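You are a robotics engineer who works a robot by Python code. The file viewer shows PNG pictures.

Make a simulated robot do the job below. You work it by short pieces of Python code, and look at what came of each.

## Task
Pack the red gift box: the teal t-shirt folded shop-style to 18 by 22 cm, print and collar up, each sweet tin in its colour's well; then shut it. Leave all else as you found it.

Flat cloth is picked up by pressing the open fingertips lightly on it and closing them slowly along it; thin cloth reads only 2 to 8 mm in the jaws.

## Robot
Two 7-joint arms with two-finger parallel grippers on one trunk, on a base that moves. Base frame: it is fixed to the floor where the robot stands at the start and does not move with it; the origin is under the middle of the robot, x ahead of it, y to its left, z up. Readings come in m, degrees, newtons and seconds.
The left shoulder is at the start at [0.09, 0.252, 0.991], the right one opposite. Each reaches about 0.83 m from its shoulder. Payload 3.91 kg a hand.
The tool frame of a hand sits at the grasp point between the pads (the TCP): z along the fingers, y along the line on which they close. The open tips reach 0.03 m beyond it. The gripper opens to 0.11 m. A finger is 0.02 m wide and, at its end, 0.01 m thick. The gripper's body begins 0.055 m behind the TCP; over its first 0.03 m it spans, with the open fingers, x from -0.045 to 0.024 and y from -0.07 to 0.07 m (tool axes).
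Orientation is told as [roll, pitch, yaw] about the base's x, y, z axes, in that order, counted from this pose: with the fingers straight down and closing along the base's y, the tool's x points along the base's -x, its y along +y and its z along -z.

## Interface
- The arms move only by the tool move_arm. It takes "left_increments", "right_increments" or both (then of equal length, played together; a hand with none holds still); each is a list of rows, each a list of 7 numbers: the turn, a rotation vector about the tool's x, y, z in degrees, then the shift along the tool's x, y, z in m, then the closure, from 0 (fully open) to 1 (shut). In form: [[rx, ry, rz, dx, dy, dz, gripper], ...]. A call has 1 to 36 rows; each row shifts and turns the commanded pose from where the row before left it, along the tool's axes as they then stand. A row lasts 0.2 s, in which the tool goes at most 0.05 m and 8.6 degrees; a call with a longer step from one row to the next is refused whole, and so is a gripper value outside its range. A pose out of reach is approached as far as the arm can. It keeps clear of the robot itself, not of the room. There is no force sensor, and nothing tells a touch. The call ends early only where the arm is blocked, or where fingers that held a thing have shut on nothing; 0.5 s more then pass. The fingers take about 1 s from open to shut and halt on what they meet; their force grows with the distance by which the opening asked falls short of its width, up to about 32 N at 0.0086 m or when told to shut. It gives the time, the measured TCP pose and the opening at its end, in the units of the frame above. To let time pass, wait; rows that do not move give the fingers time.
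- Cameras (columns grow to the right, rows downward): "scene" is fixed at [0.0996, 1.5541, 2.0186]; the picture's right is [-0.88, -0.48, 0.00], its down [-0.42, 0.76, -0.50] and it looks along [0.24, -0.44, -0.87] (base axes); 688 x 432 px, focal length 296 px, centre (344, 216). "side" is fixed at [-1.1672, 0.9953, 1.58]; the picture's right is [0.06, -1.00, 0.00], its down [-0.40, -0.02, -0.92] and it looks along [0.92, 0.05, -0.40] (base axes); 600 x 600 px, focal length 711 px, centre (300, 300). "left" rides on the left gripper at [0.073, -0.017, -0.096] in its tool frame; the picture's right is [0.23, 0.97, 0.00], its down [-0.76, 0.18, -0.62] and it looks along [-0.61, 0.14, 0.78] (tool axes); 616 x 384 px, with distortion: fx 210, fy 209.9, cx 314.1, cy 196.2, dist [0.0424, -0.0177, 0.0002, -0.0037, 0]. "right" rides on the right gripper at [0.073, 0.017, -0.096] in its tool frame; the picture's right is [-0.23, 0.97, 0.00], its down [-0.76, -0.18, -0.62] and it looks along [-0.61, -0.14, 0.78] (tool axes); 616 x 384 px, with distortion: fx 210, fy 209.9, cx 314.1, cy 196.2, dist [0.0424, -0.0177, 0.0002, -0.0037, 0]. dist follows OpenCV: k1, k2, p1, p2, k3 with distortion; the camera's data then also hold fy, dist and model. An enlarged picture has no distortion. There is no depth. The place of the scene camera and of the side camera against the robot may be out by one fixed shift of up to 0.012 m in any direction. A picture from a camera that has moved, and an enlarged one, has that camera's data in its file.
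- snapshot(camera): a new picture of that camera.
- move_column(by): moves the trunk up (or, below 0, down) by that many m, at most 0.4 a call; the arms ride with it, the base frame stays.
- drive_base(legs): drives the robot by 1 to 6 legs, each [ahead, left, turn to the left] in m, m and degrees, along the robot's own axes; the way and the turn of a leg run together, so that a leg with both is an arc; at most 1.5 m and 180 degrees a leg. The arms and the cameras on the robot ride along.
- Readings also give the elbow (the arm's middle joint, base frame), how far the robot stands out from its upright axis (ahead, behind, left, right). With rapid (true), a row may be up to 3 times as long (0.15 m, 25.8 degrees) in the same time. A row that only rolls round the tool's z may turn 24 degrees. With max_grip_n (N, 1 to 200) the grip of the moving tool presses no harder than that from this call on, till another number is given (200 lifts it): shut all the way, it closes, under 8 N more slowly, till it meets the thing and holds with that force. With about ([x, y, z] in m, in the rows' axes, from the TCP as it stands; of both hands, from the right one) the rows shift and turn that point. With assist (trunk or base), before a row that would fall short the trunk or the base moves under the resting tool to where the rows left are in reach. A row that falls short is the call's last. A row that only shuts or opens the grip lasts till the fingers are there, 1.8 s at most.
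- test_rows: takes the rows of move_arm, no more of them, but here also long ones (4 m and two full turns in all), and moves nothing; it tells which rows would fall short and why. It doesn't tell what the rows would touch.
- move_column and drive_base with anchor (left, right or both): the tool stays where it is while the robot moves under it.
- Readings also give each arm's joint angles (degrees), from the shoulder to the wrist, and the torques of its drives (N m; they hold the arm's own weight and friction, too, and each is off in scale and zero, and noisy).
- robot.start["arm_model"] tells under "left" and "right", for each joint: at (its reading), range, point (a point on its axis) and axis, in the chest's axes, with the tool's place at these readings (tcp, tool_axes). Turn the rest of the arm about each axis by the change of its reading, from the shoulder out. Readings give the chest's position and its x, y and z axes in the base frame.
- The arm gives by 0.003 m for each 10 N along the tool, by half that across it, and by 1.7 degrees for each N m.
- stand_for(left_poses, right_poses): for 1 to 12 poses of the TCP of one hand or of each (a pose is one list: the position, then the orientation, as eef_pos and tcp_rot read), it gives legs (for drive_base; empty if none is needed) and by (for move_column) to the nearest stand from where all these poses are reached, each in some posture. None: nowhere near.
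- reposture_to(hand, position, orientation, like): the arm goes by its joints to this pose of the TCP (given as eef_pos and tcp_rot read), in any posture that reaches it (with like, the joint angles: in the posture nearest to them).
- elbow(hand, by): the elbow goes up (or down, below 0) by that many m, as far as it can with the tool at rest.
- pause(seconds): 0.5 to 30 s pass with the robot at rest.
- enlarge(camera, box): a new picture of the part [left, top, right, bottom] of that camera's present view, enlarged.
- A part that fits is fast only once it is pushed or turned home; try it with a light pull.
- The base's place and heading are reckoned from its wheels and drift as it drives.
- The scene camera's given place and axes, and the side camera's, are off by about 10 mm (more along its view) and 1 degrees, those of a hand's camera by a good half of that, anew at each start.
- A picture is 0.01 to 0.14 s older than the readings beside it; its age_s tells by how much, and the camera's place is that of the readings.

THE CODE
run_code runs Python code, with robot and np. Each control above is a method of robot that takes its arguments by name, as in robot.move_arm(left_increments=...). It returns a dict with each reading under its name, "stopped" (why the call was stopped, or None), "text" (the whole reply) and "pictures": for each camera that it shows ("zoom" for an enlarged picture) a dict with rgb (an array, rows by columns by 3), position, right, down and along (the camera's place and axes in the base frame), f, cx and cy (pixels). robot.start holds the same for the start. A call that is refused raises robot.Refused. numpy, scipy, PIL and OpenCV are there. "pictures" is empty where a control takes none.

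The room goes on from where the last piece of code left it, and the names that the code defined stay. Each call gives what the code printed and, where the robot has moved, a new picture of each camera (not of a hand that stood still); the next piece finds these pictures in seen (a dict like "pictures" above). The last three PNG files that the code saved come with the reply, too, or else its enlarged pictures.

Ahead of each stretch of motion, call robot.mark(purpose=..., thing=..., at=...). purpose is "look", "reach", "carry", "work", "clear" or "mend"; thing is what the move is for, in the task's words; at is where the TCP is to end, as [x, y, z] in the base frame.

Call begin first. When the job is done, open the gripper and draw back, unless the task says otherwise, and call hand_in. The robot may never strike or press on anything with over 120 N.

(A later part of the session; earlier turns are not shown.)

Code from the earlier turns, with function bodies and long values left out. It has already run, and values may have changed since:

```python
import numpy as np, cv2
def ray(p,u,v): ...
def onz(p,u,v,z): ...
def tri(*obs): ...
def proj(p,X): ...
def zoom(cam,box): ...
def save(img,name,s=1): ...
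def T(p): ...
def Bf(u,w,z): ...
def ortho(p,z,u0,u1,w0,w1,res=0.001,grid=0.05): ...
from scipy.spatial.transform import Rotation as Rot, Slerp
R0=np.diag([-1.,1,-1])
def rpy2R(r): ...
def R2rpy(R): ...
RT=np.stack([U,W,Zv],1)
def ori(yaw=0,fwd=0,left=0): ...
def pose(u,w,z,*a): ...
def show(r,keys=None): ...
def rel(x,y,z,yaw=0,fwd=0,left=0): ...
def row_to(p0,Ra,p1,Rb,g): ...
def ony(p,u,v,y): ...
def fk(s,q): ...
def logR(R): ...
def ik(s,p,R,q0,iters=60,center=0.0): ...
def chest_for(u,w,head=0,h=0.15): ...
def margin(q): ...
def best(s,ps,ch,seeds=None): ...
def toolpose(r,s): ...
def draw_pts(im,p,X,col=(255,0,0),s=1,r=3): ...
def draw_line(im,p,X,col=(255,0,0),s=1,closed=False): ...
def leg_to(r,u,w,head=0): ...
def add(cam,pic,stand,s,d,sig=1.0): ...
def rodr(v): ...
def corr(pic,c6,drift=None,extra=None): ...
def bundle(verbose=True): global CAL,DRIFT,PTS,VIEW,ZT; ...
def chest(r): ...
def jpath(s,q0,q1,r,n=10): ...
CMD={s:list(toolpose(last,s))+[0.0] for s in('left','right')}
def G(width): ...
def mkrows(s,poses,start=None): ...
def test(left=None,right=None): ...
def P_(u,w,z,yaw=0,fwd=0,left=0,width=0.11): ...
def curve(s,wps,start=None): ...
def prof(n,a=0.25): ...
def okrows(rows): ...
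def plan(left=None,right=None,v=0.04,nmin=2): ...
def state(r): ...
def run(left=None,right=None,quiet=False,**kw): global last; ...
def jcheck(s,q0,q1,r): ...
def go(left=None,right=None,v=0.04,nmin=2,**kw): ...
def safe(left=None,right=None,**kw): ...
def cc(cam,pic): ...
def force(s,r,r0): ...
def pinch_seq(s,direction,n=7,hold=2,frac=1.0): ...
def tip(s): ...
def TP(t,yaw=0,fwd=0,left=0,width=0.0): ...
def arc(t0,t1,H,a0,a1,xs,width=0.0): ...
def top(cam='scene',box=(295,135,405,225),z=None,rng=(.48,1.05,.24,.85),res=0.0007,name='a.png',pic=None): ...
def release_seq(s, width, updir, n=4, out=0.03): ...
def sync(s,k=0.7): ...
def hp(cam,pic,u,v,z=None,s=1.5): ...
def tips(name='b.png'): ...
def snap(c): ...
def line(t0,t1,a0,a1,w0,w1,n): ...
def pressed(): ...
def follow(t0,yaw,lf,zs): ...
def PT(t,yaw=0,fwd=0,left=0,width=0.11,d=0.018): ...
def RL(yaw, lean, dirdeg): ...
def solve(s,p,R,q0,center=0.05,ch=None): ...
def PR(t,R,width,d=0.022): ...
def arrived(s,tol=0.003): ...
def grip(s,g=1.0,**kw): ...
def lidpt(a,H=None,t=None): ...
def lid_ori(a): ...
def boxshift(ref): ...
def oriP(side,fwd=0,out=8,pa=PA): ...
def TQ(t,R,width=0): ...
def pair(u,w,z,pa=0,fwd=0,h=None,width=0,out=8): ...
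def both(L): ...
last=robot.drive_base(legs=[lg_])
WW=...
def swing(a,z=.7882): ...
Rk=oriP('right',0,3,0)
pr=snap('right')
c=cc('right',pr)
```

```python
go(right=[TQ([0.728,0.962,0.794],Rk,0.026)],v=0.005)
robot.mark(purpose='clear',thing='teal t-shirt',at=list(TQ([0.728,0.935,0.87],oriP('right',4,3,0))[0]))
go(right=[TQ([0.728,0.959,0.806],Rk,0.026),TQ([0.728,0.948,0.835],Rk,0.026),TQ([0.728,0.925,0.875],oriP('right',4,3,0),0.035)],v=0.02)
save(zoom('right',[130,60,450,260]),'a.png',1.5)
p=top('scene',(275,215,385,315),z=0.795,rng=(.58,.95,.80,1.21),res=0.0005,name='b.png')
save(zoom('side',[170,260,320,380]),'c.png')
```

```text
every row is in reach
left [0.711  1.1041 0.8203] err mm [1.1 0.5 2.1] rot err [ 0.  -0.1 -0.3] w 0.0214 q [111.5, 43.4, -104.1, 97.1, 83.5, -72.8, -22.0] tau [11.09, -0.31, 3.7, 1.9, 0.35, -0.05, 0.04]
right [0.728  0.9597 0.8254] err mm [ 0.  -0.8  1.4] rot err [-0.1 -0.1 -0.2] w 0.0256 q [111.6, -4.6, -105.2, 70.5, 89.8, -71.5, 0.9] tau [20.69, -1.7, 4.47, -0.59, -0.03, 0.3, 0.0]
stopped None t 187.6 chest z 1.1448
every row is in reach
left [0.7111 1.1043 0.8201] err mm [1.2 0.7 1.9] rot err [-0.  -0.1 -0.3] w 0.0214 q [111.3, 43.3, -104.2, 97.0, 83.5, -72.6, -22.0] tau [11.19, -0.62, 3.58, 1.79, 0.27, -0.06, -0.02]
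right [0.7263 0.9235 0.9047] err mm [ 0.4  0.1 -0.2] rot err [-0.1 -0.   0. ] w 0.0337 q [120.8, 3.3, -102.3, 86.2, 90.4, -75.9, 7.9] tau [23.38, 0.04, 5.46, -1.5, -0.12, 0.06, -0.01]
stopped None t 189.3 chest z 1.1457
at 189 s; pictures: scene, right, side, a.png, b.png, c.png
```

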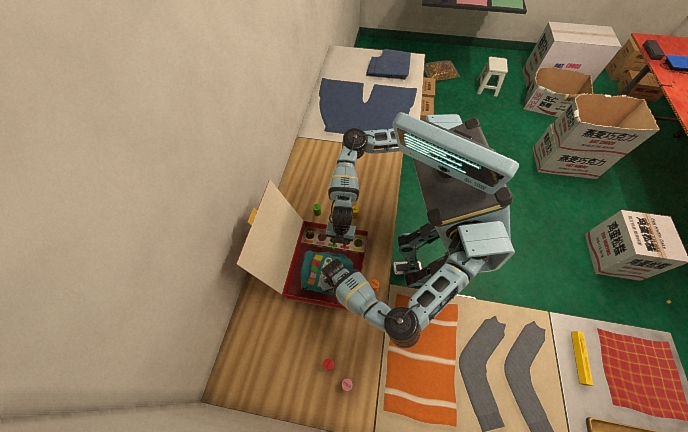

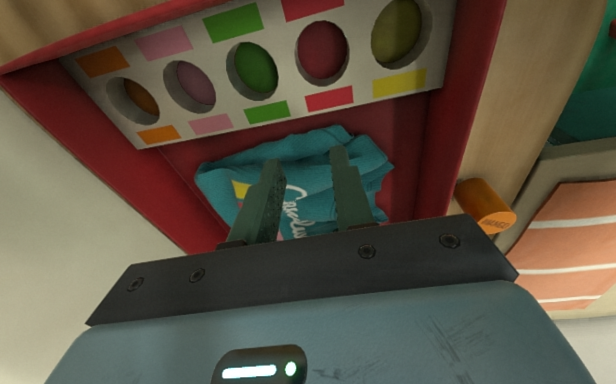

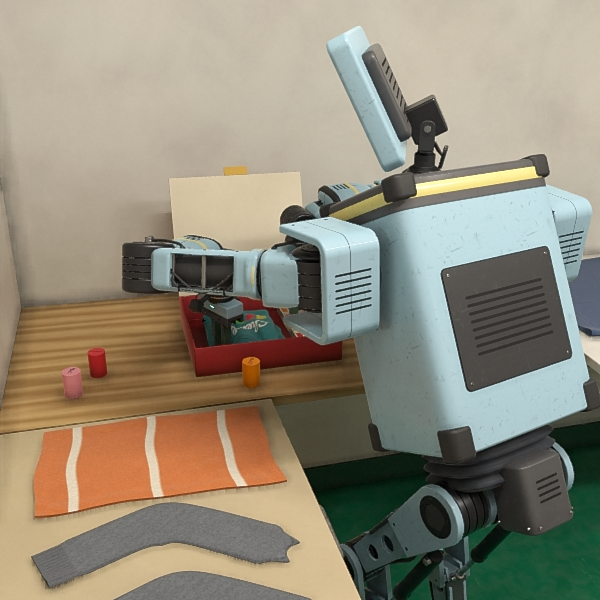

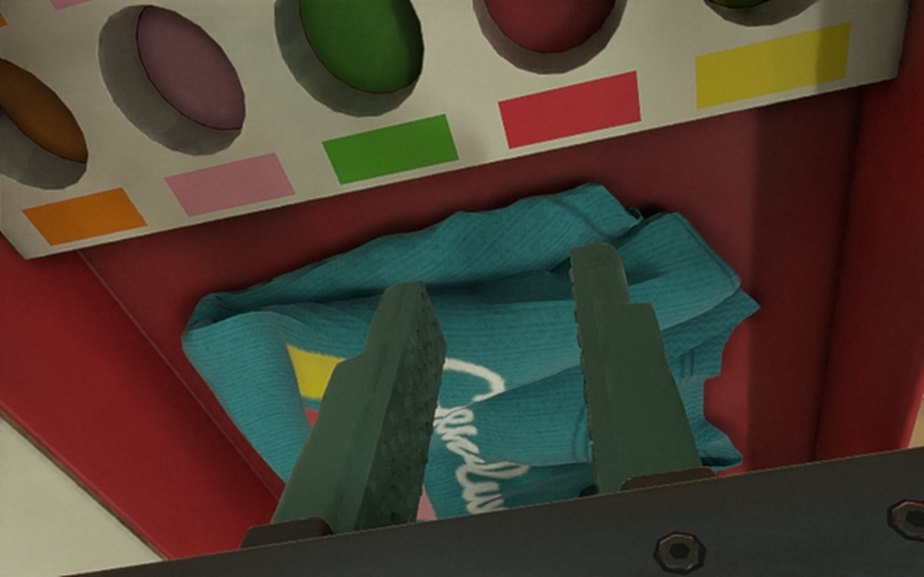

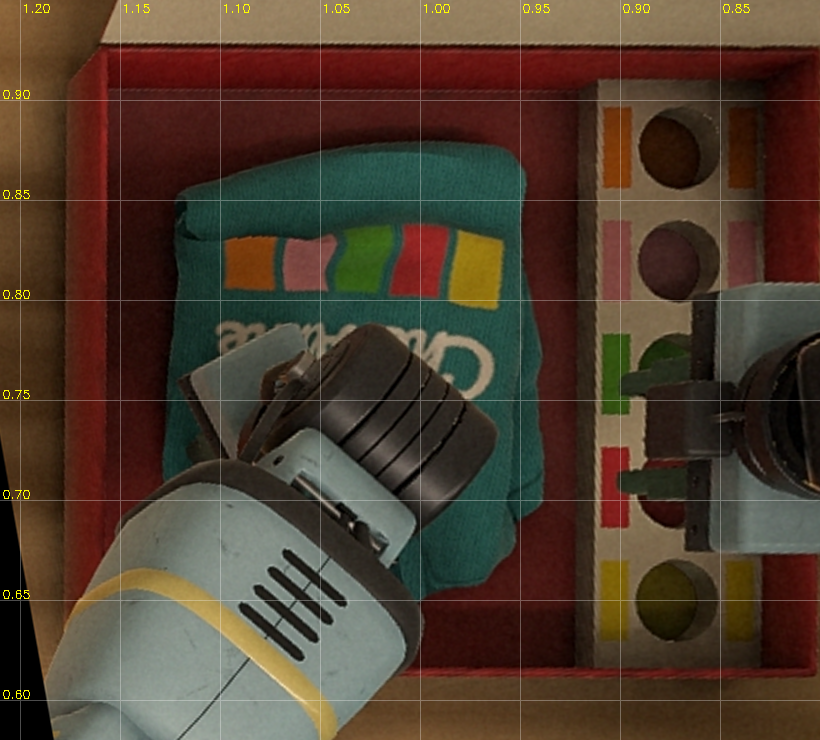

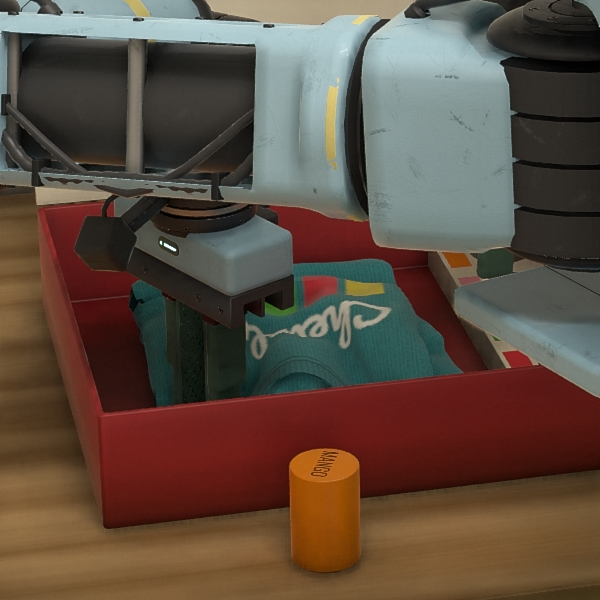

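```python
def oriT(yaw,lean): return RT@Rot.from_euler('z',yaw,degrees=True).as_matrix()@Rot.from_euler('y',-lean,degrees=True).as_matrix()@R0
print(np.allclose(oriT(0,12),ori(0,12)),np.allclose(oriT(90,8),oriP('right',0,8,0)))
p=top('scene',(300,190,380,235),z=0.840,rng=(.62,.93,.66,.83),res=0.0004,name='a.png')
p=top('scene',(310,345,370,400),z=0.840,rng=(.55,.73,1.33,1.49),res=0.0004,name='b.png')
p=top('scene',(355,265,400,305),z=0.840,rng=(.49,.63,1.0,1.13),res=0.0003,name='c.png')
print([j['range'] for j in robot.start['arm_model']['right']['joints']] if 'joints' in robot.start['arm_model']['right'] else robot.start['arm_model']['right'])
```

```text
True True
{'at': [12.41, 124.24, 37.92, 111.64, 121.93, -86.93, 38.83], 'range': [[-66.0, 170.0], [-23.0, 147.0], [-147.0, 147.0], [2.0, 144.0], [-164.0, 164.0], [-115.0, 115.0], [-172.0, 172.0]], 'point': [[0.02, -0.182, 0.0], [0.02, -0.252, 0.0], [0.0079, -0.3345, 0.0549], [-0.0004, -0.5167, 0.2029], [0.0683, -0.4744, 0.2665], [0.2061, -0.3436, 0.3534], [0.2387, -0.3438, 0.3091]], 'axis': [[0.0, -1.0, 0.0], [-0.9766, 0.0, -0.2149], [-0.1209, -0.8267, 0.5495], [-0.7403, 0.4439, 0.5048], [0.6593, 0.6262, 0.4162], [0.5031, -0.7787, 0.3749], [0.5934, -0.0042, -0.8049]], 'slides': [False, False, False, False, False, False, False], 'tcp': [0.3188, -0.3444, 0.2005], 'tool_axes': [[-0.8049, -0.0005, -0.5934], [0.0021, 1.0, -0.0036], [0.5934, -0.0042, -0.8049]]}
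at 189 s; pictures: a.png, b.png, c.png
```

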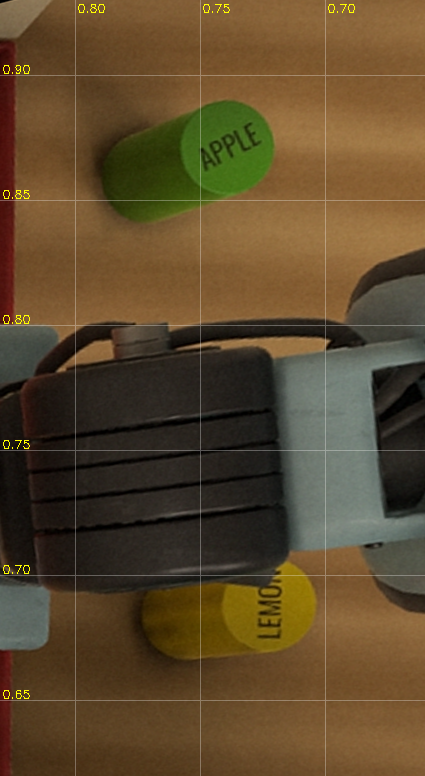

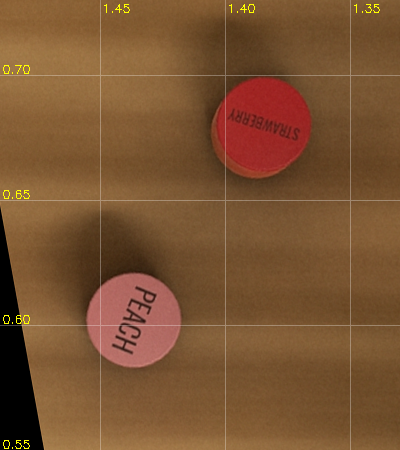

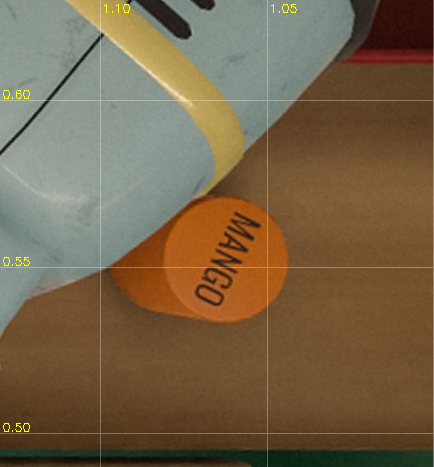

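```python
TIN=dict(green=(.871,.739),yellow=(.688,.7225),red=(.680,1.3845),pink=(.602,1.4365),orange=(.5525,1.0625))
OFF=dict(left=np.array([-.002,.0005,-.003]),right=np.array([.004,-.002,.003]))
print(WW)
def chk(s,uw,z,yaw,lean):
    p,R,_=PR([uw[0],uw[1],z],oriT(yaw,lean),.05)
    q,e,el,wr=solve(s,p,R,last[s+'_joint angles']);print(s,uw,z,yaw,lean,np.round(q),np.round(e,4),'elbow',el.round(2))
for lean in(4,8):
  for z in(.825,.93): chk('left',TIN['orange'],z,0,lean);chk('left',WW['orange'],z,0,lean)
for n in('red','pink'):
  for z in(.825,.93): chk('left',TIN[n],z,25,10);chk('left',WW[n],z,0,10)
for n,y in(('green',60),('yellow',30)):
  for z in(.83,.93): chk('right',TIN[n],z,y,10);chk('right',WW[n],z,y,10)
```

```text
{'orange': array([0.8725, 0.8764, 0.8083]), 'pink': array([0.8167, 0.8768, 0.8083]), 'green': array([0.7606, 0.8778, 0.8083]), 'red': array([0.7043, 0.8783, 0.8083]), 'yellow': array([0.6486, 0.878 , 0.8083])}
left (0.5525, 1.0625) 0.825 0 4 [ 109.   61. -103.  137.   68.  -77.   64.] 0.0 elbow [0.38 1.32 1.1 ]
left [0.8725 0.8764 0.8083] 0.825 0 4 [109.  -4. -97.  48.  86. -77.  38.] 0.0 elbow [0.6  1.04 1.09]
left (0.5525, 1.0625) 0.93 0 4 [124.  63. -96. 140.  88. -86.  63.] 0.0 elbow [0.37 1.32 1.15]
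left [0.8725 0.8764 0.8083] 0.93 0 4 [119.  -2. -95.  52.  92. -85.  39.] 0.0 elbow [0.6  1.05 1.15]
left (0.5525, 1.0625) 0.825 0 8 [ 107.   63. -103.  139.   63.  -76.   66.] 0.0 elbow [0.37 1.32 1.1 ]
left [0.8725 0.8764 0.8083] 0.825 0 8 [109.  -1. -97.  55.  82. -74.  43.] 0.0 elbow [0.6  1.05 1.09]
left (0.5525, 1.0625) 0.93 0 8 [123.  64. -96. 143.  84. -84.  64.] 0.0 elbow [0.36 1.32 1.15]
left [0.8725 0.8764 0.8083] 0.93 0 8 [119.   1. -94.  59.  89. -82.  44.] 0.0 elbow [0.6  1.06 1.15]
left (0.68, 1.3845) 0.825 25 10 [110.  66. -99.  78.  86. -66.  24.] 0.0 elbow [0.35 1.33 1.11]
left [0.7043 0.8783 0.8083] 0.825 0 10 [109.  19. -99. 107.  69. -79.  76.] 0.0 elbow [0.56 1.16 1.09]
left (0.68, 1.3845) 0.93 25 10 [122.  68. -96.  81.  88. -79.  24.] 0.0 elbow [0.34 1.33 1.15]
left [0.7043 0.8783 0.8083] 0.93 0 10 [121.  20. -94. 110.  83. -84.  76.] 0.0 elbow [0.56 1.17 1.16]
left (0.602, 1.4365) 0.825 25 10 [ 110.   78. -100.   82.   88.  -64.   15.] 0.0 elbow [0.28 1.34 1.12]
left [0.8167 0.8768 0.8083] 0.825 0 10 [109.   9. -98.  78.  76. -74.  57.] 0.0 elbow [0.58 1.11 1.09]
left (0.602, 1.4365) 0.93 25 10 [122.  80. -96.  85.  88. -80.  15.] 0.0 elbow [0.27 1.34 1.14]
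left [0.8167 0.8768 0.8083] 0.93 0 10 [120.  10. -94.  81.  86. -81.  57.] 0.0 elbow [0.58 1.12 1.15]
right (0.871, 0.739) 0.83 60 10 [ 115.   33. -104.   88.   87.  -65.   11.] 0.0 elbow [0.72 0.44 1.12]
right [0.7606 0.8778 0.8083] 0.83 60 10 [ 115.   14. -105.   93.   82.  -67.   36.] 0.0 elbow [0.73 0.55 1.12]
right (0.871, 0.739) 0.93 60 10 [124.  35. -99.  91.  94. -75.  10.] 0.0 elbow [0.72 0.43 1.17]
right [0.7606 0.8778 0.8083] 0.93 60 10 [124.  16. -99.  95.  91. -75.  35.] 0.0 elbow [0.73 0.54 1.17]
right (0.688, 0.7225) 0.83 30 10 [ 118.   37. -111.  128.   67.  -72.   81.] 0.0 elbow [0.72 0.42 1.13]
right [0.6486 0.878  0.8083] 0.83 30 10 [ 117.    8. -107.  110.   73.  -74.   90.] 0.0 elbow [0.73 0.58 1.13]
right (0.688, 0.7225) 0.93 30 10 [ 129.   39. -103.  132.   84.  -78.   78.] 0.0 elbow [0.71 0.4  1.19]
right [0.6486 0.878  0.8083] 0.93 30 10 [ 128.   10. -100.  112.   87.  -78.   88.] 0.0 elbow [0.72 0.58 1.19]
at 189 s; pictures: none, as the robot has not moved
```

```python
def tinpose(s,uw,z,R,width): return PR(np.array([uw[0],uw[1],z])+OFF[s],R,width)
RO=oriT(0,5);RG=oriT(60,10)
tl=tip('left');Rl=CMD['left'][1]
robot.mark(purpose='clear',thing='teal t-shirt',at=list(TQ(tl+[0,0,.03],Rl)[0]))
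go(left=[TQ(tl+[0,0,.03],Rl,.022)],v=0.015)
robot.mark(purpose='reach',thing='orange sweet tin',at=list(tinpose('left',TIN['orange'],.885,RO,.07)[0]))
go(left=[TQ([0.695,1.10,0.875],oriT(-50,0),.03),TQ([0.63,1.085,0.90],oriT(-25,3),.05),tinpose('left',TIN['orange'],.885,RO,.07)],
   right=[TQ([0.78,0.85,0.895],oriT(78,6),.05),tinpose('right',TIN['green'],.885,RG,.07)],v=0.035)
p=top('scene',(275,215,385,315),z=0.797,rng=(.58,.95,.80,1.21),res=0.0005,name='a.png')
save(zoom('side',[170,260,320,380]),'b.png')
```

```text
every row is in reach
left [0.71   1.1038 0.8477] err mm [ 0.2  0.2 -0.5] rot err [ 0.   0.  -0.4] w 0.0216 q [113.5, 44.3, -102.6, 98.9, 85.3, -75.7, -21.8] tau [13.07, 0.44, 5.28, 0.86, 0.09, -0.08, -0.09]
right [0.7264 0.9232 0.9048] err mm [ 0.5 -0.2 -0.1] rot err [-0.1 -0.   0. ] w 0.0337 q [120.8, 3.4, -102.3, 86.3, 90.5, -75.9, 7.9] tau [22.88, 0.16, 5.44, -1.08, -0.09, 0.0, -0.02]
stopped None t 190.3 chest z 1.1457
every row is in reach
left [0.5481 1.0633 0.9036] err mm [-0.5  0.3 -0.3] rot err [-0.   0.1 -0. ] w 0.0697 q [118.9, 62.8, -102.7, 140.8, 77.8, -80.3, 64.2] tau [8.28, -0.57, 3.5, 1.43, 0.05, 0.12, -0.07]
right [0.8737 0.7336 0.9091] err mm [ 0.7 -0.1 -0.6] rot err [-0.2  0.2 -0.1] w 0.0688 q [120.3, 34.3, -102.2, 89.2, 91.6, -70.2, 9.7] tau [24.67, -0.4, 5.78, -0.42, -0.1, 0.07, 0.04]
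stopped None t 193.6 chest z 1.146
at 194 s; pictures: scene, right, left, side, a.png, b.png
```

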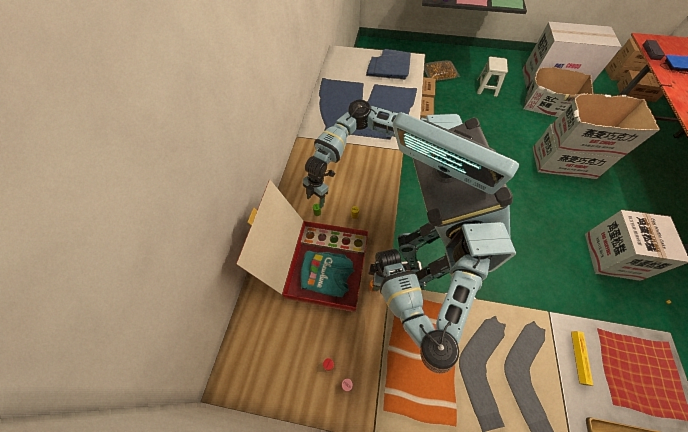

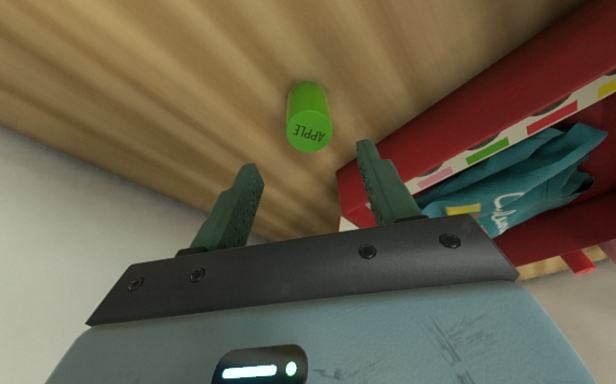

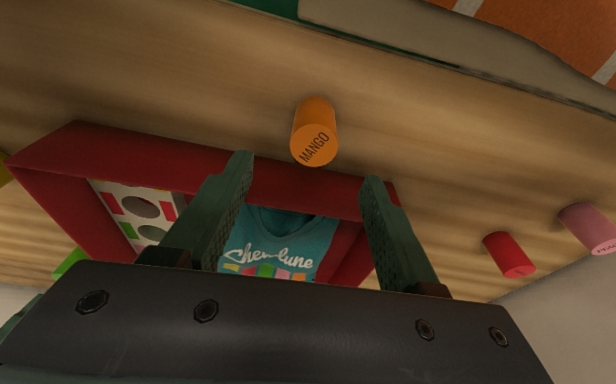

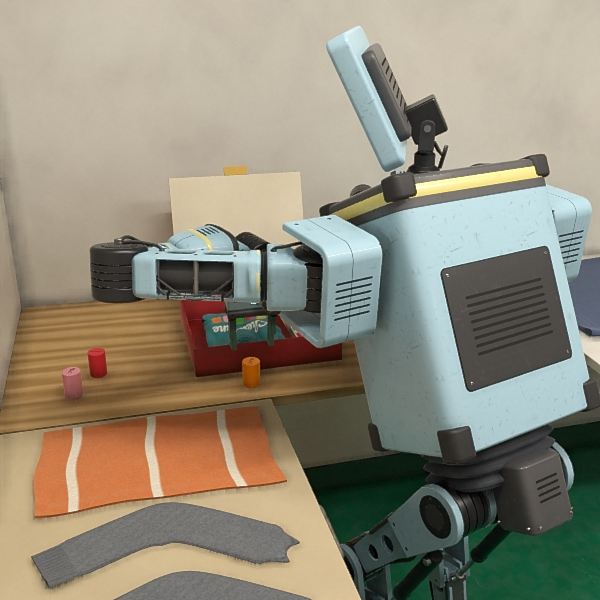

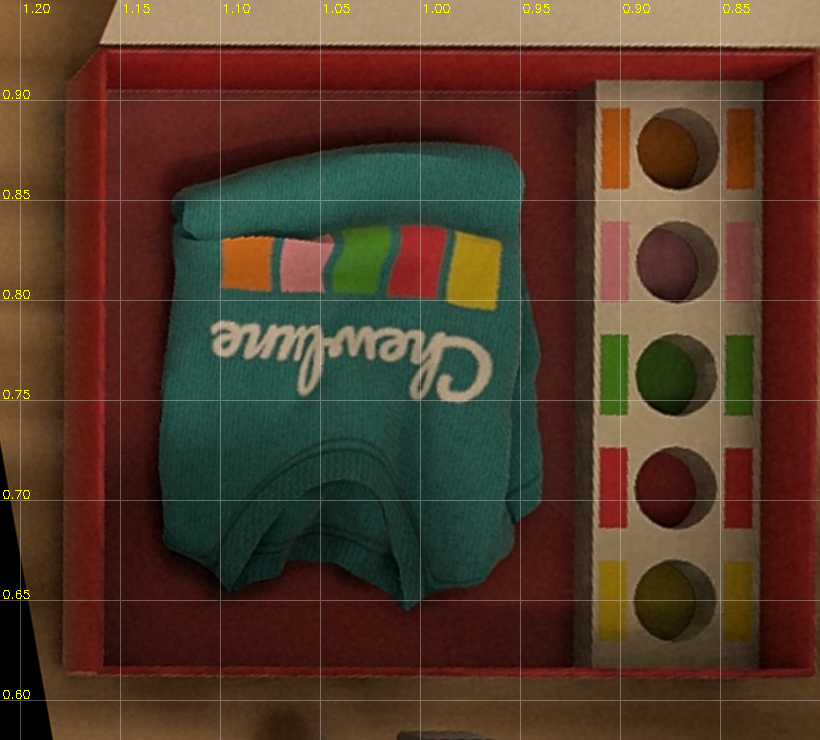

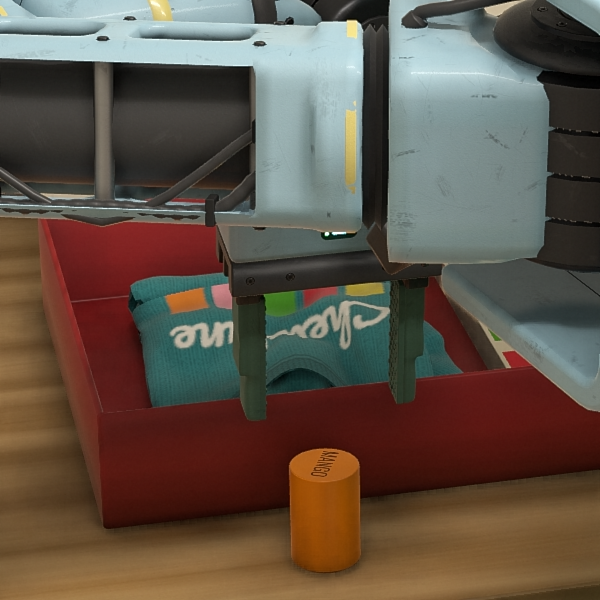

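```python
def shirtsize(z=0.795):
    p=cc('scene',zoom('scene',(275,215,385,315)));res=.0005
    im=ortho(p,z,.62,.905,.922,1.16,res,0)
    r,g,b=[im[...,i].astype(int) for i in range(3)]
    m=((g>r+3)&(b>r)).astype(np.uint8);m=cv2.morphologyEx(m,cv2.MORPH_OPEN,np.ones((3,3)))
    cs,_=cv2.findContours(m,cv2.RETR_EXTERNAL,cv2.CHAIN_APPROX_NONE);c=max(cs,key=cv2.contourArea)
    rr=cv2.minAreaRect(c);x,y,w_,h_=cv2.boundingRect(c)
    print('minrect',np.array(rr[1])*res,rr[2],'aabb',w_*res,h_*res,'fill',cv2.contourArea(c)/(rr[1][0]*rr[1][1]))
shirtsize()
ps=zoom('scene',(295,245,360,305));pd=zoom('side',[195,295,295,360]);plz=zoom('left',[200,190,350,290])
save(ps,'a.png',1.5);save(pd,'b.png',1.5);save(plz,'c.png',1.5)
```

```text
minrect [0.2312 0.191 ] 88.97696685791016 aabb 0.1915 0.232 fill 0.8461275362222663
at 194 s; pictures: a.png, b.png, c.png
```

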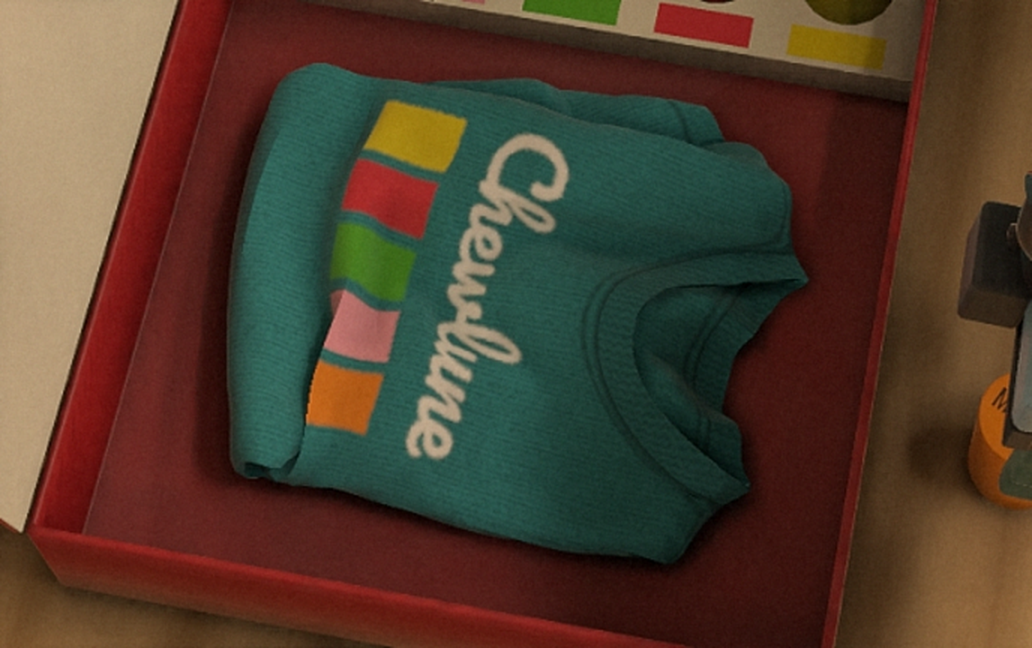

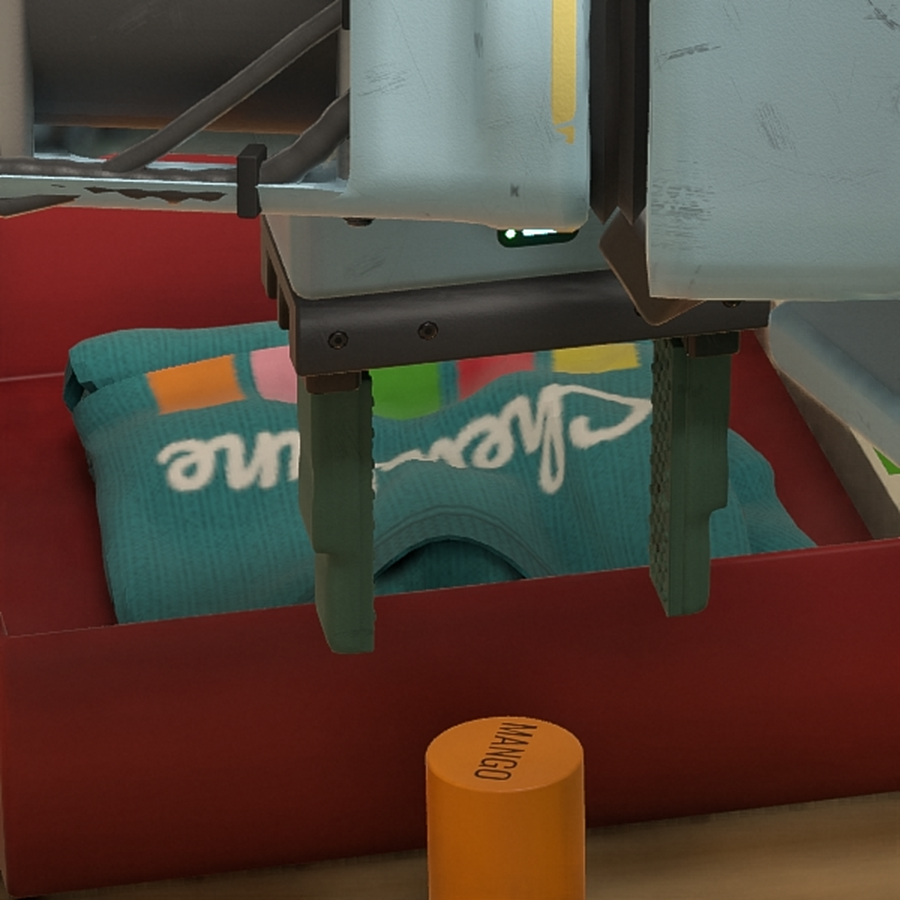

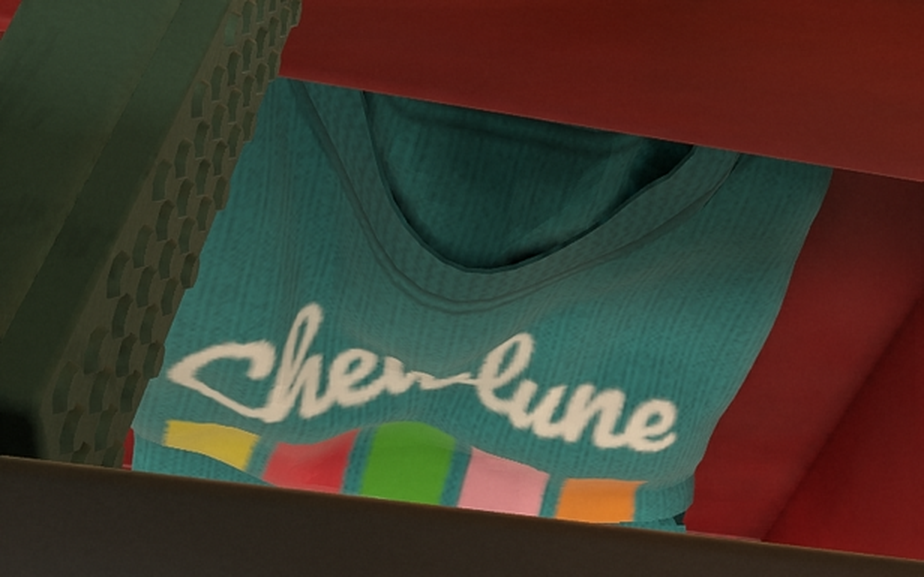

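```python
S_,D_,L_=cc('scene',ps),cc('side',pd),cc('left',plz)
def tr(*o):
    X,e=tri(*[(p,u/1.5,v/1.5) for p,u,v in o]);return T(X),np.round(e,4)
print('h',tr((S_,553,222),(D_,551,490),(L_,311,305)))
print('C',tr((S_,520,135),(D_,650,403),(L_,168,373)))
print('e',tr((S_,410,456),(D_,160,455),(L_,675,440)))
print('collar',tr((S_,635,325),(D_,440,540),(L_,490,270)))
print('l',tr((S_,520,352),(L_,520,335)))
print('orange',tr((S_,366,433),(D_,162,415),(L_,645,481)))
print('backleft',tr((S_,240,470),(D_,70,350)))
```

```text
h (array([0.7482, 1.0089, 0.8085]), array([0.0038, 0.0022, 0.0056]))
C (array([0.7678, 0.9774, 0.8212]), array([0.0019, 0.0032, 0.0047]))
e (array([0.7819, 1.1118, 0.8148]), array([0.0022, 0.0035, 0.0055]))
collar (array([0.7056, 1.0494, 0.8195]), array([0.0043, 0.0026, 0.0068]))
l (array([0.7503, 1.0633, 0.8053]), array([0.004, 0.004]))
orange (array([0.8004, 1.1075, 0.8183]), array([0.0024, 0.0028, 0.005 ]))
backleft (array([0.8456, 1.1267, 0.8218]), array([0.0021, 0.0021]))
at 194 s; pictures: none, as the robot has not moved
```

```python
def viewat(s,uw,z,r=0.04,res=0.0002,pic=None):
    c=cc(s,pic or snap(s))
    px=proj(c,np.array([Bf(uw[0]+a,uw[1]+b,z) for a in(-r,r) for b in(-r,r)]))
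    box=[max(0,int(px[:,0].min())-2),max(0,int(px[:,1].min())-2),min(616,int(px[:,0].max())+2),min(384,int(px[:,1].max())+2)]
    c=cc(s,zoom(s,box))
    im=ortho(c,z,uw[0]-r,uw[0]+r,uw[1]-r,uw[1]+r,res,0.01)
    return im,c
def mark_circle(im,uw,c,rad,r=0.04,res=0.0002,col=(0,255,255)):
    im=im.copy();cv2.circle(im,(int(round((uw[1]+r-c[1])/res)),int(round((uw[0]+r-c[0])/res))),int(round(rad/res)),col,1,cv2.LINE_AA);return im
ims=[]
for s,n in(('left','orange'),('right','green')):
    uw=np.array(TIN[n])+OFF[s][:2];im,c=viewat(s,uw,0.840+OFF[s][2]);ims.append(mark_circle(im,uw,uw,.01875))
save(np.hstack(ims),'a.png',1.5)
```

```text
at 194 s; pictures: a.png
```

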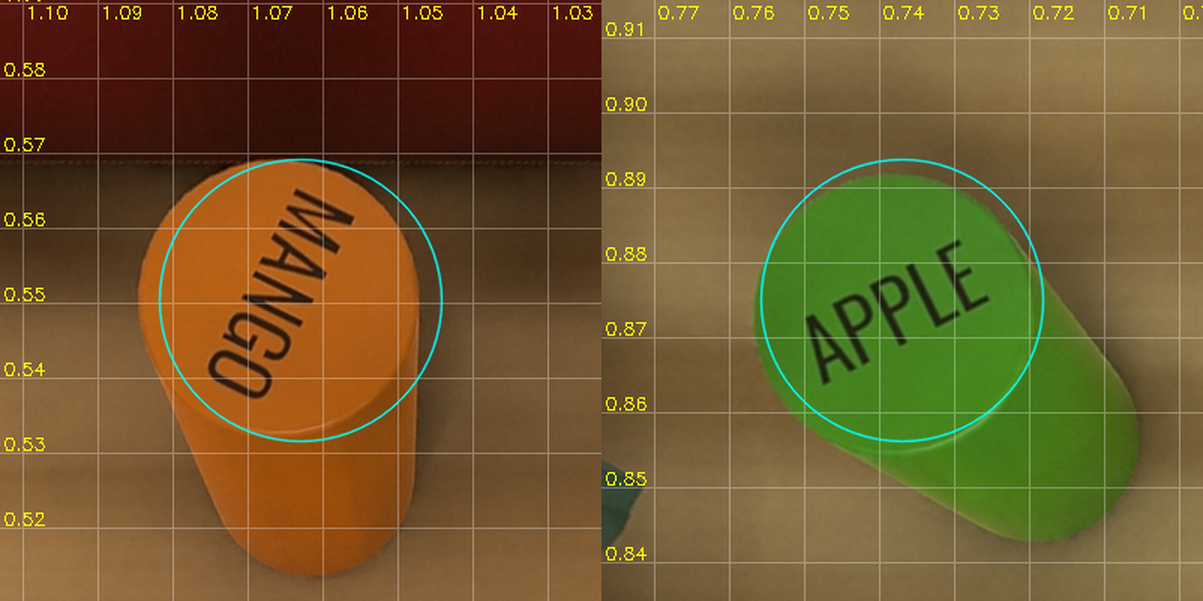

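```python
def TN(uwz,R,width): return PR(np.array(uwz,float),R,width,d=0.019)
GO=np.array([.5508,1.0660,.826]);GG=np.array([.8732,.7384,.832])
robot.mark(purpose='reach',thing='orange and green sweet tins',at=list(TN(GO,RO,.06)[0]))
go(left=[TN(GO+[0,0,.03],RO,.066),TN(GO,RO,.06)],right=[TN(GG+[0,0,.03],RG,.066),TN(GG,RG,.06)],v=0.018)
if arrived('left') and arrived('right'):
    run(left=[(*CMD['left'][:2],1.0)],right=[(*CMD['right'][:2],1.0)],max_grip_n=12)
save(np.hstack([zoom('left',[220,90,410,260])['rgb'],zoom('right',[210,90,400,260])['rgb']]),'a.png',1.4)
```

```text
every row is in reach
left [0.5487 1.0667 0.8442] err mm [-0.5  0.7 -0.7] rot err [ 0.1  0.2 -0.1] w 0.0617 q [112.7, 61.3, -108.7, 137.4, 67.3, -74.6, 64.8] tau [8.53, 0.86, 3.91, 2.99, -0.06, 0.2, 0.05]
right [0.8711 0.7358 0.8501] err mm [-0.4  0.2 -0.6] rot err [-0.1 -0.2 -0. ] w 0.0599 q [115.7, 32.9, -105.5, 87.7, 87.7, -64.1, 10.5] tau [23.73, 0.95, 5.54, -0.63, -0.1, 0.18, -0.08]
stopped None t 194.9 chest z 1.1454
off by 0.0011
off by 0.0008
left [0.5486 1.0665 0.8443] err mm [-0.5  0.5 -0.6] rot err [ 0.1  0.1 -0.1] w 0.0369 q [112.6, 61.4, -108.7, 137.5, 67.3, -74.6, 64.8] tau [8.98, 0.38, 3.79, 2.83, 0.08, 0.06, 0.1]
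right [0.8713 0.7355 0.85  ] err mm [-0.2 -0.  -0.7] rot err [-0.  -0.1 -0. ] w 0.0371 q [115.7, 32.9, -105.5, 87.7, 87.6, -64.0, 10.5] tau [24.13, 0.25, 5.54, -0.16, -0.03, 0.07, -0.01]
stopped None t 197.4 chest z 1.1454
at 197 s; pictures: scene, right, left, side, a.png
```

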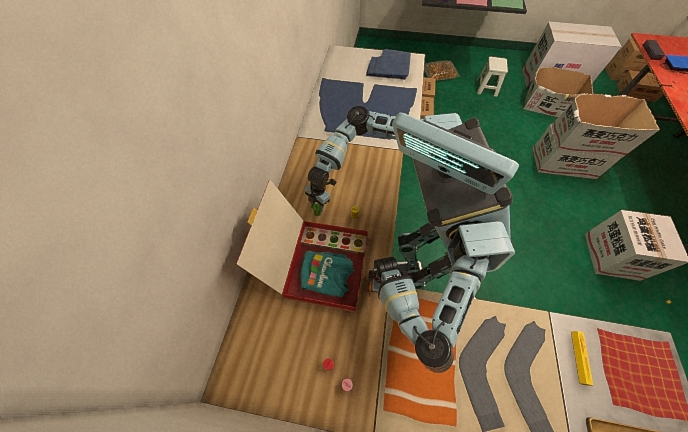

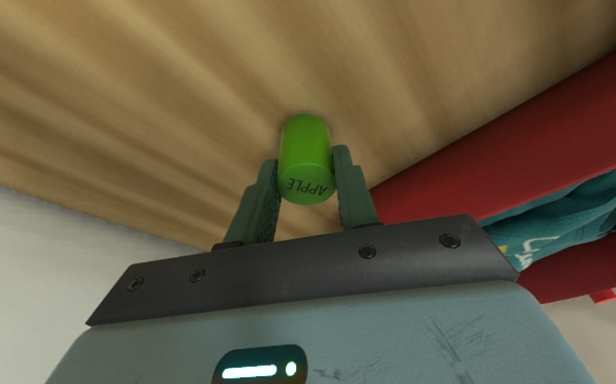

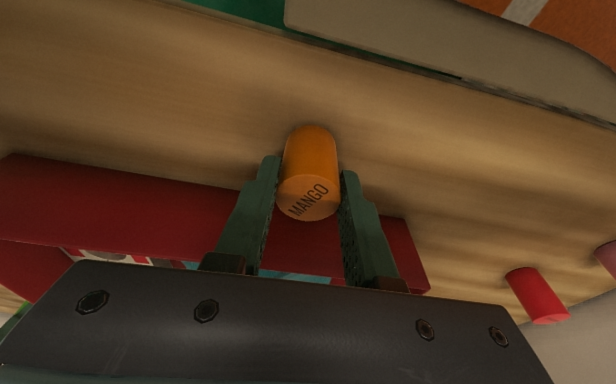

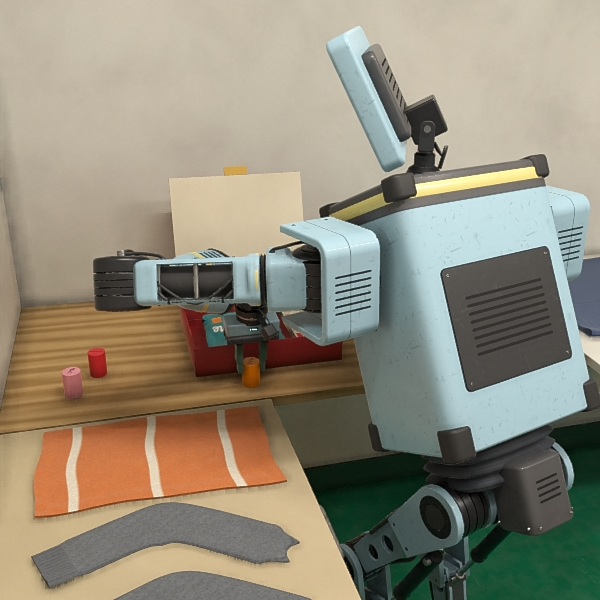

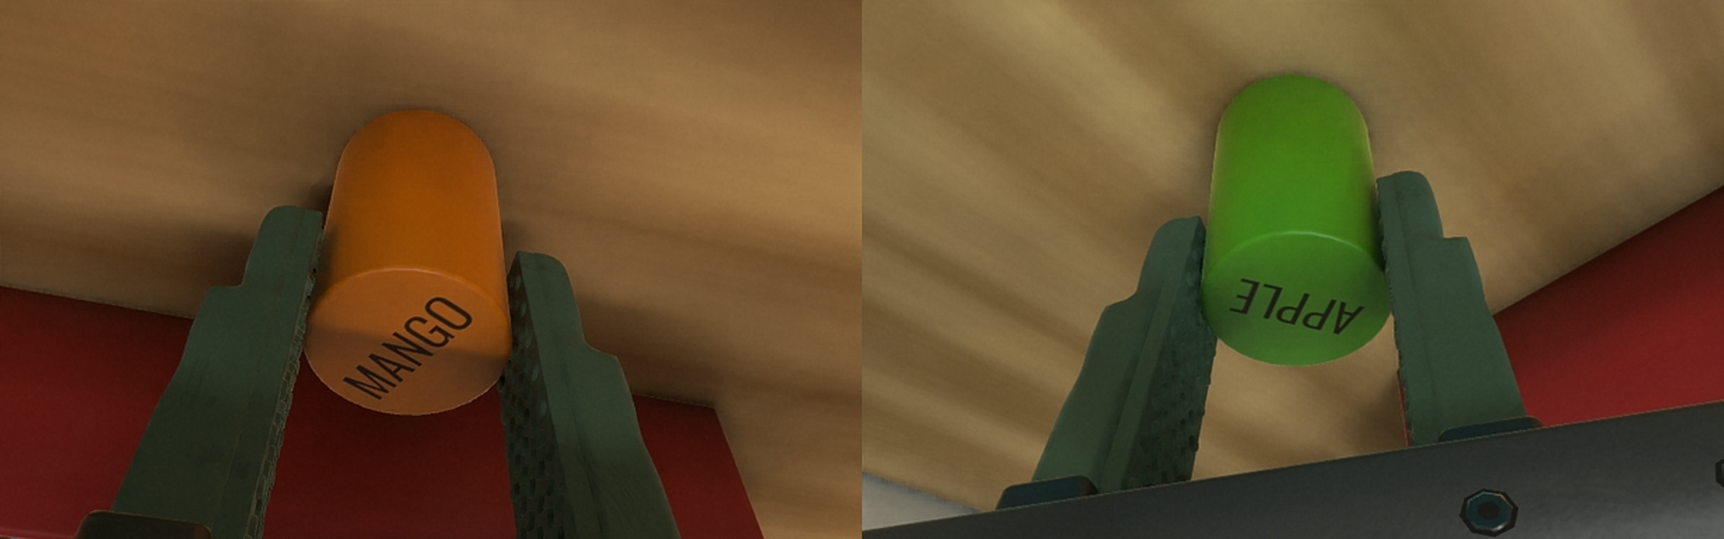

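```python
def inhand(s,g,zt,zb):
    a,_=viewat(s,g[:2],zt,r=.03,res=.00015);b,_=viewat(s,g[:2],zb,r=.03,res=.00015)
    return np.hstack([mark_circle(a,g,g,.01875,r=.03,res=.00015),mark_circle(b,g,g,.01875,r=.03,res=.00015)])
save(np.vstack([inhand('left',GO,.837,.781),inhand('right',GG,.843,.787)]),'a.png',1.2)
```

```text
at 197 s; pictures: a.png
```

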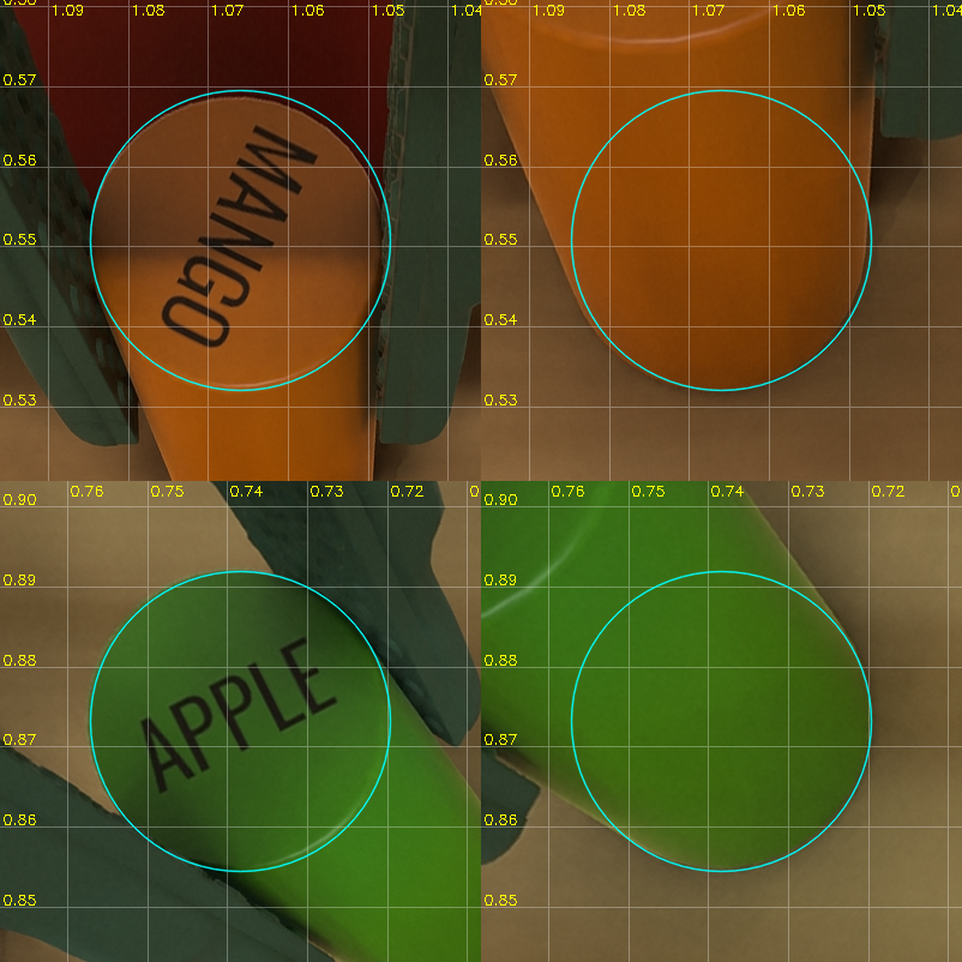

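```python
wg=np.array([.7652,.8757])
robot.mark(purpose='carry',thing='green sweet tin',at=list(TN([*wg,.836],RG,0)[0]))
go(right=[TN(GG+[0,0,.05],RG,0),TN([.85,.77,.925],RG,0),TN([.79,.85,.928],RG,0),TN([*wg,.90],RG,0),TN([*wg,.872],RG,0)],v=0.035)
def wellview(s,uw,zi,zb,name='a.png'):
    a,c=viewat(s,uw,zi,r=.045,res=.00015);b,_=viewat(s,uw,zb,r=.045,res=.00015)
    save(np.hstack([mark_circle(a,uw,uw,.0203,r=.045,res=.00015),mark_circle(b,uw,uw,.01875,r=.045,res=.00015)]),name,1.2)
wellview('right',wg,.8105,.872-.045)
save(ortho(cc('right',snap('right')),.8105,.60,.93,.82,.94,.0004,.01),'b.png')
```

```text
every row is in reach
left [0.5488 1.0663 0.8442] err mm [-0.4  0.3 -0.7] rot err [ 0.1  0.2 -0.1] w 0.0369 q [112.7, 61.3, -108.6, 137.5, 67.4, -74.7, 64.8] tau [8.42, -0.14, 3.54, 2.5, -0.02, 0.01, -0.02]
right [0.7631 0.8723 0.8899] err mm [-0.5 -0.5 -0.8] rot err [ 0.3  0.1 -0.2] w 0.0371 q [119.7, 15.4, -103.6, 94.1, 86.0, -68.5, 34.9] tau [23.27, 0.26, 5.86, -0.33, -0.14, 0.08, -0.06]
stopped None t 200.3 chest z 1.1448
at 200 s; pictures: scene, right, side, a.png, b.png
```

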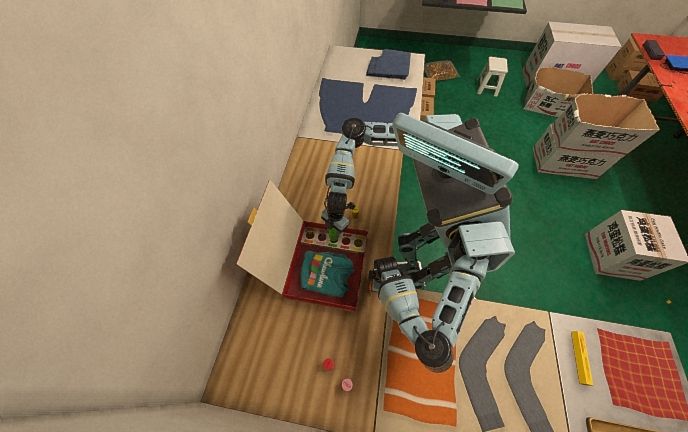

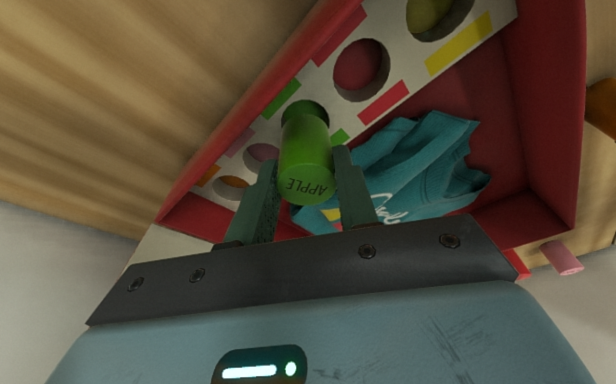

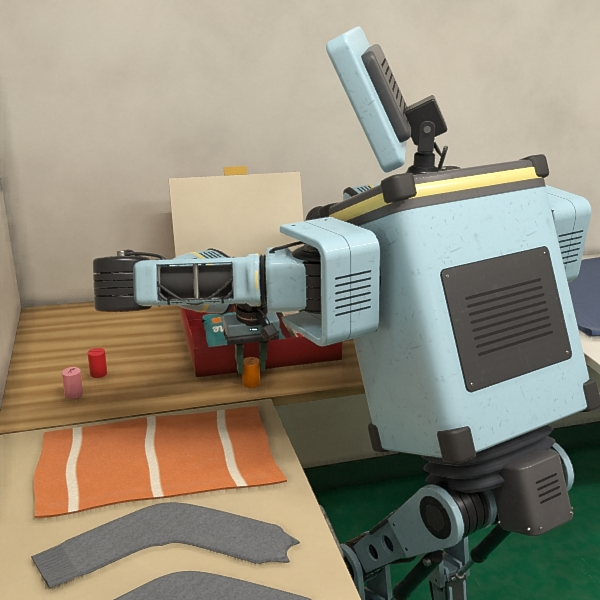

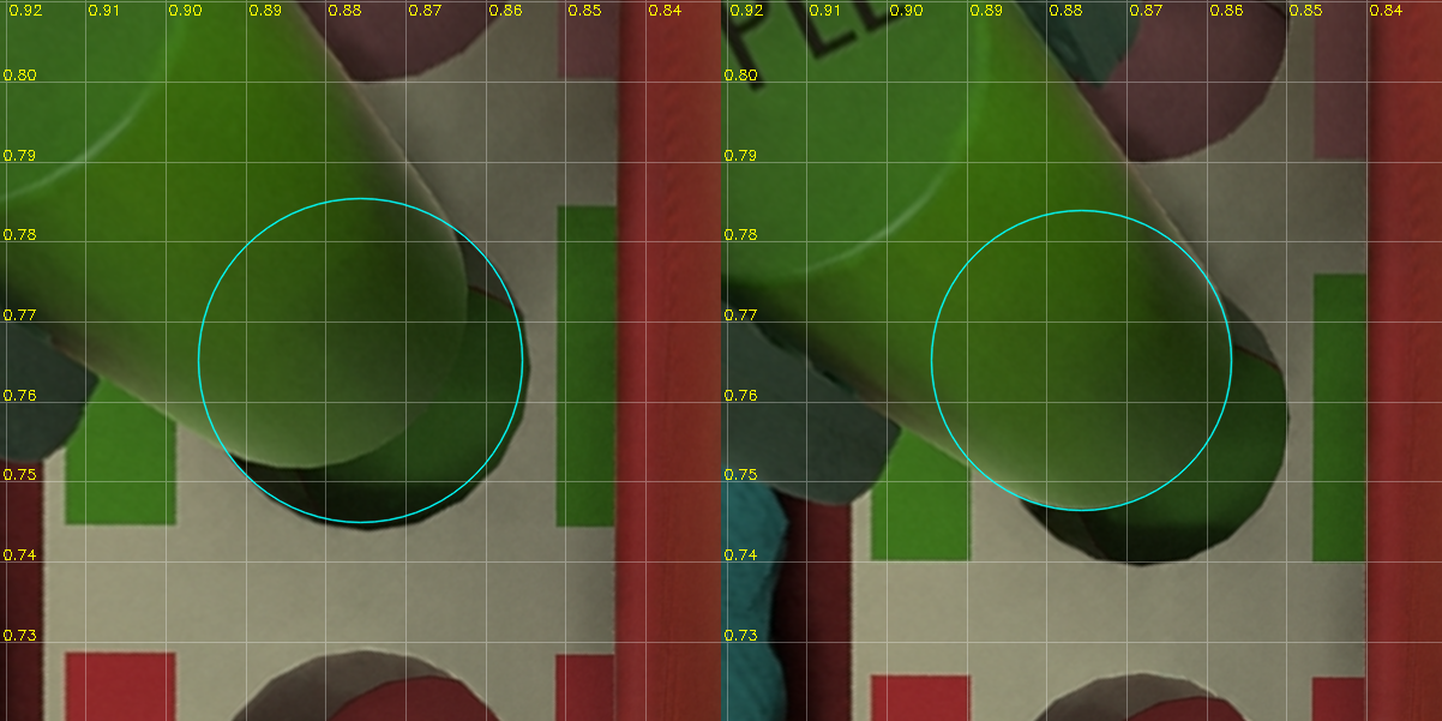

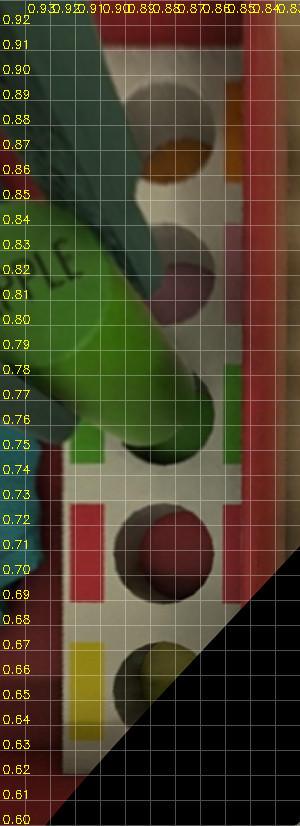

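```python
def seat(s,uw,R,z1,z2):
    go(**{s:[TN([*uw,z1],R,0)]},v=0.008)
    if not arrived(s,.002): return False
    go(**{s:[TN([*uw,z2],R,0)]},v=0.008)
    return True
wg=np.array([.7646,.8751])
print(seat('right',wg,RG,.853,.836))
save(zoom('right',[210,70,400,240]),'a.png',1.4)
```

```text
every row is in reach
left [0.5488 1.0663 0.8442] err mm [-0.4  0.3 -0.7] rot err [ 0.1  0.2 -0.1] w 0.0369 q [112.6, 61.3, -108.7, 137.4, 67.2, -74.6, 64.9] tau [8.44, -0.08, 3.82, 2.42, 0.02, 0.12, -0.02]
right [0.7635 0.8724 0.8712] err mm [ 0.6  0.1 -0.5] rot err [-0.2  0.  -0.2] w 0.0371 q [118.3, 14.6, -105.4, 92.9, 84.9, -66.8, 35.0] tau [23.87, 0.42, 5.6, 0.01, -0.13, 0.08, 0.05]
stopped None t 201.6 chest z 1.1463
off by 0.0008
every row is in reach
left [0.5488 1.0663 0.8442] err mm [-0.4  0.3 -0.7] rot err [ 0.1  0.2 -0.1] w 0.0369 q [112.6, 61.3, -108.7, 137.4, 67.2, -74.6, 64.8] tau [8.48, 0.35, 3.45, 2.47, 0.03, 0.18, 0.04]
right [0.7637 0.8722 0.854 ] err mm [ 0.7 -0.  -0.7] rot err [ 0.1  0.2 -0.3] w 0.0371 q [116.5, 14.6, -106.1, 92.3, 83.2, -65.4, 35.0] tau [23.53, 0.0, 5.96, 0.47, -0.14, 0.15, -0.05]
stopped None t 202.7 chest z 1.1463
True
at 203 s; pictures: scene, right, side, a.png
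```

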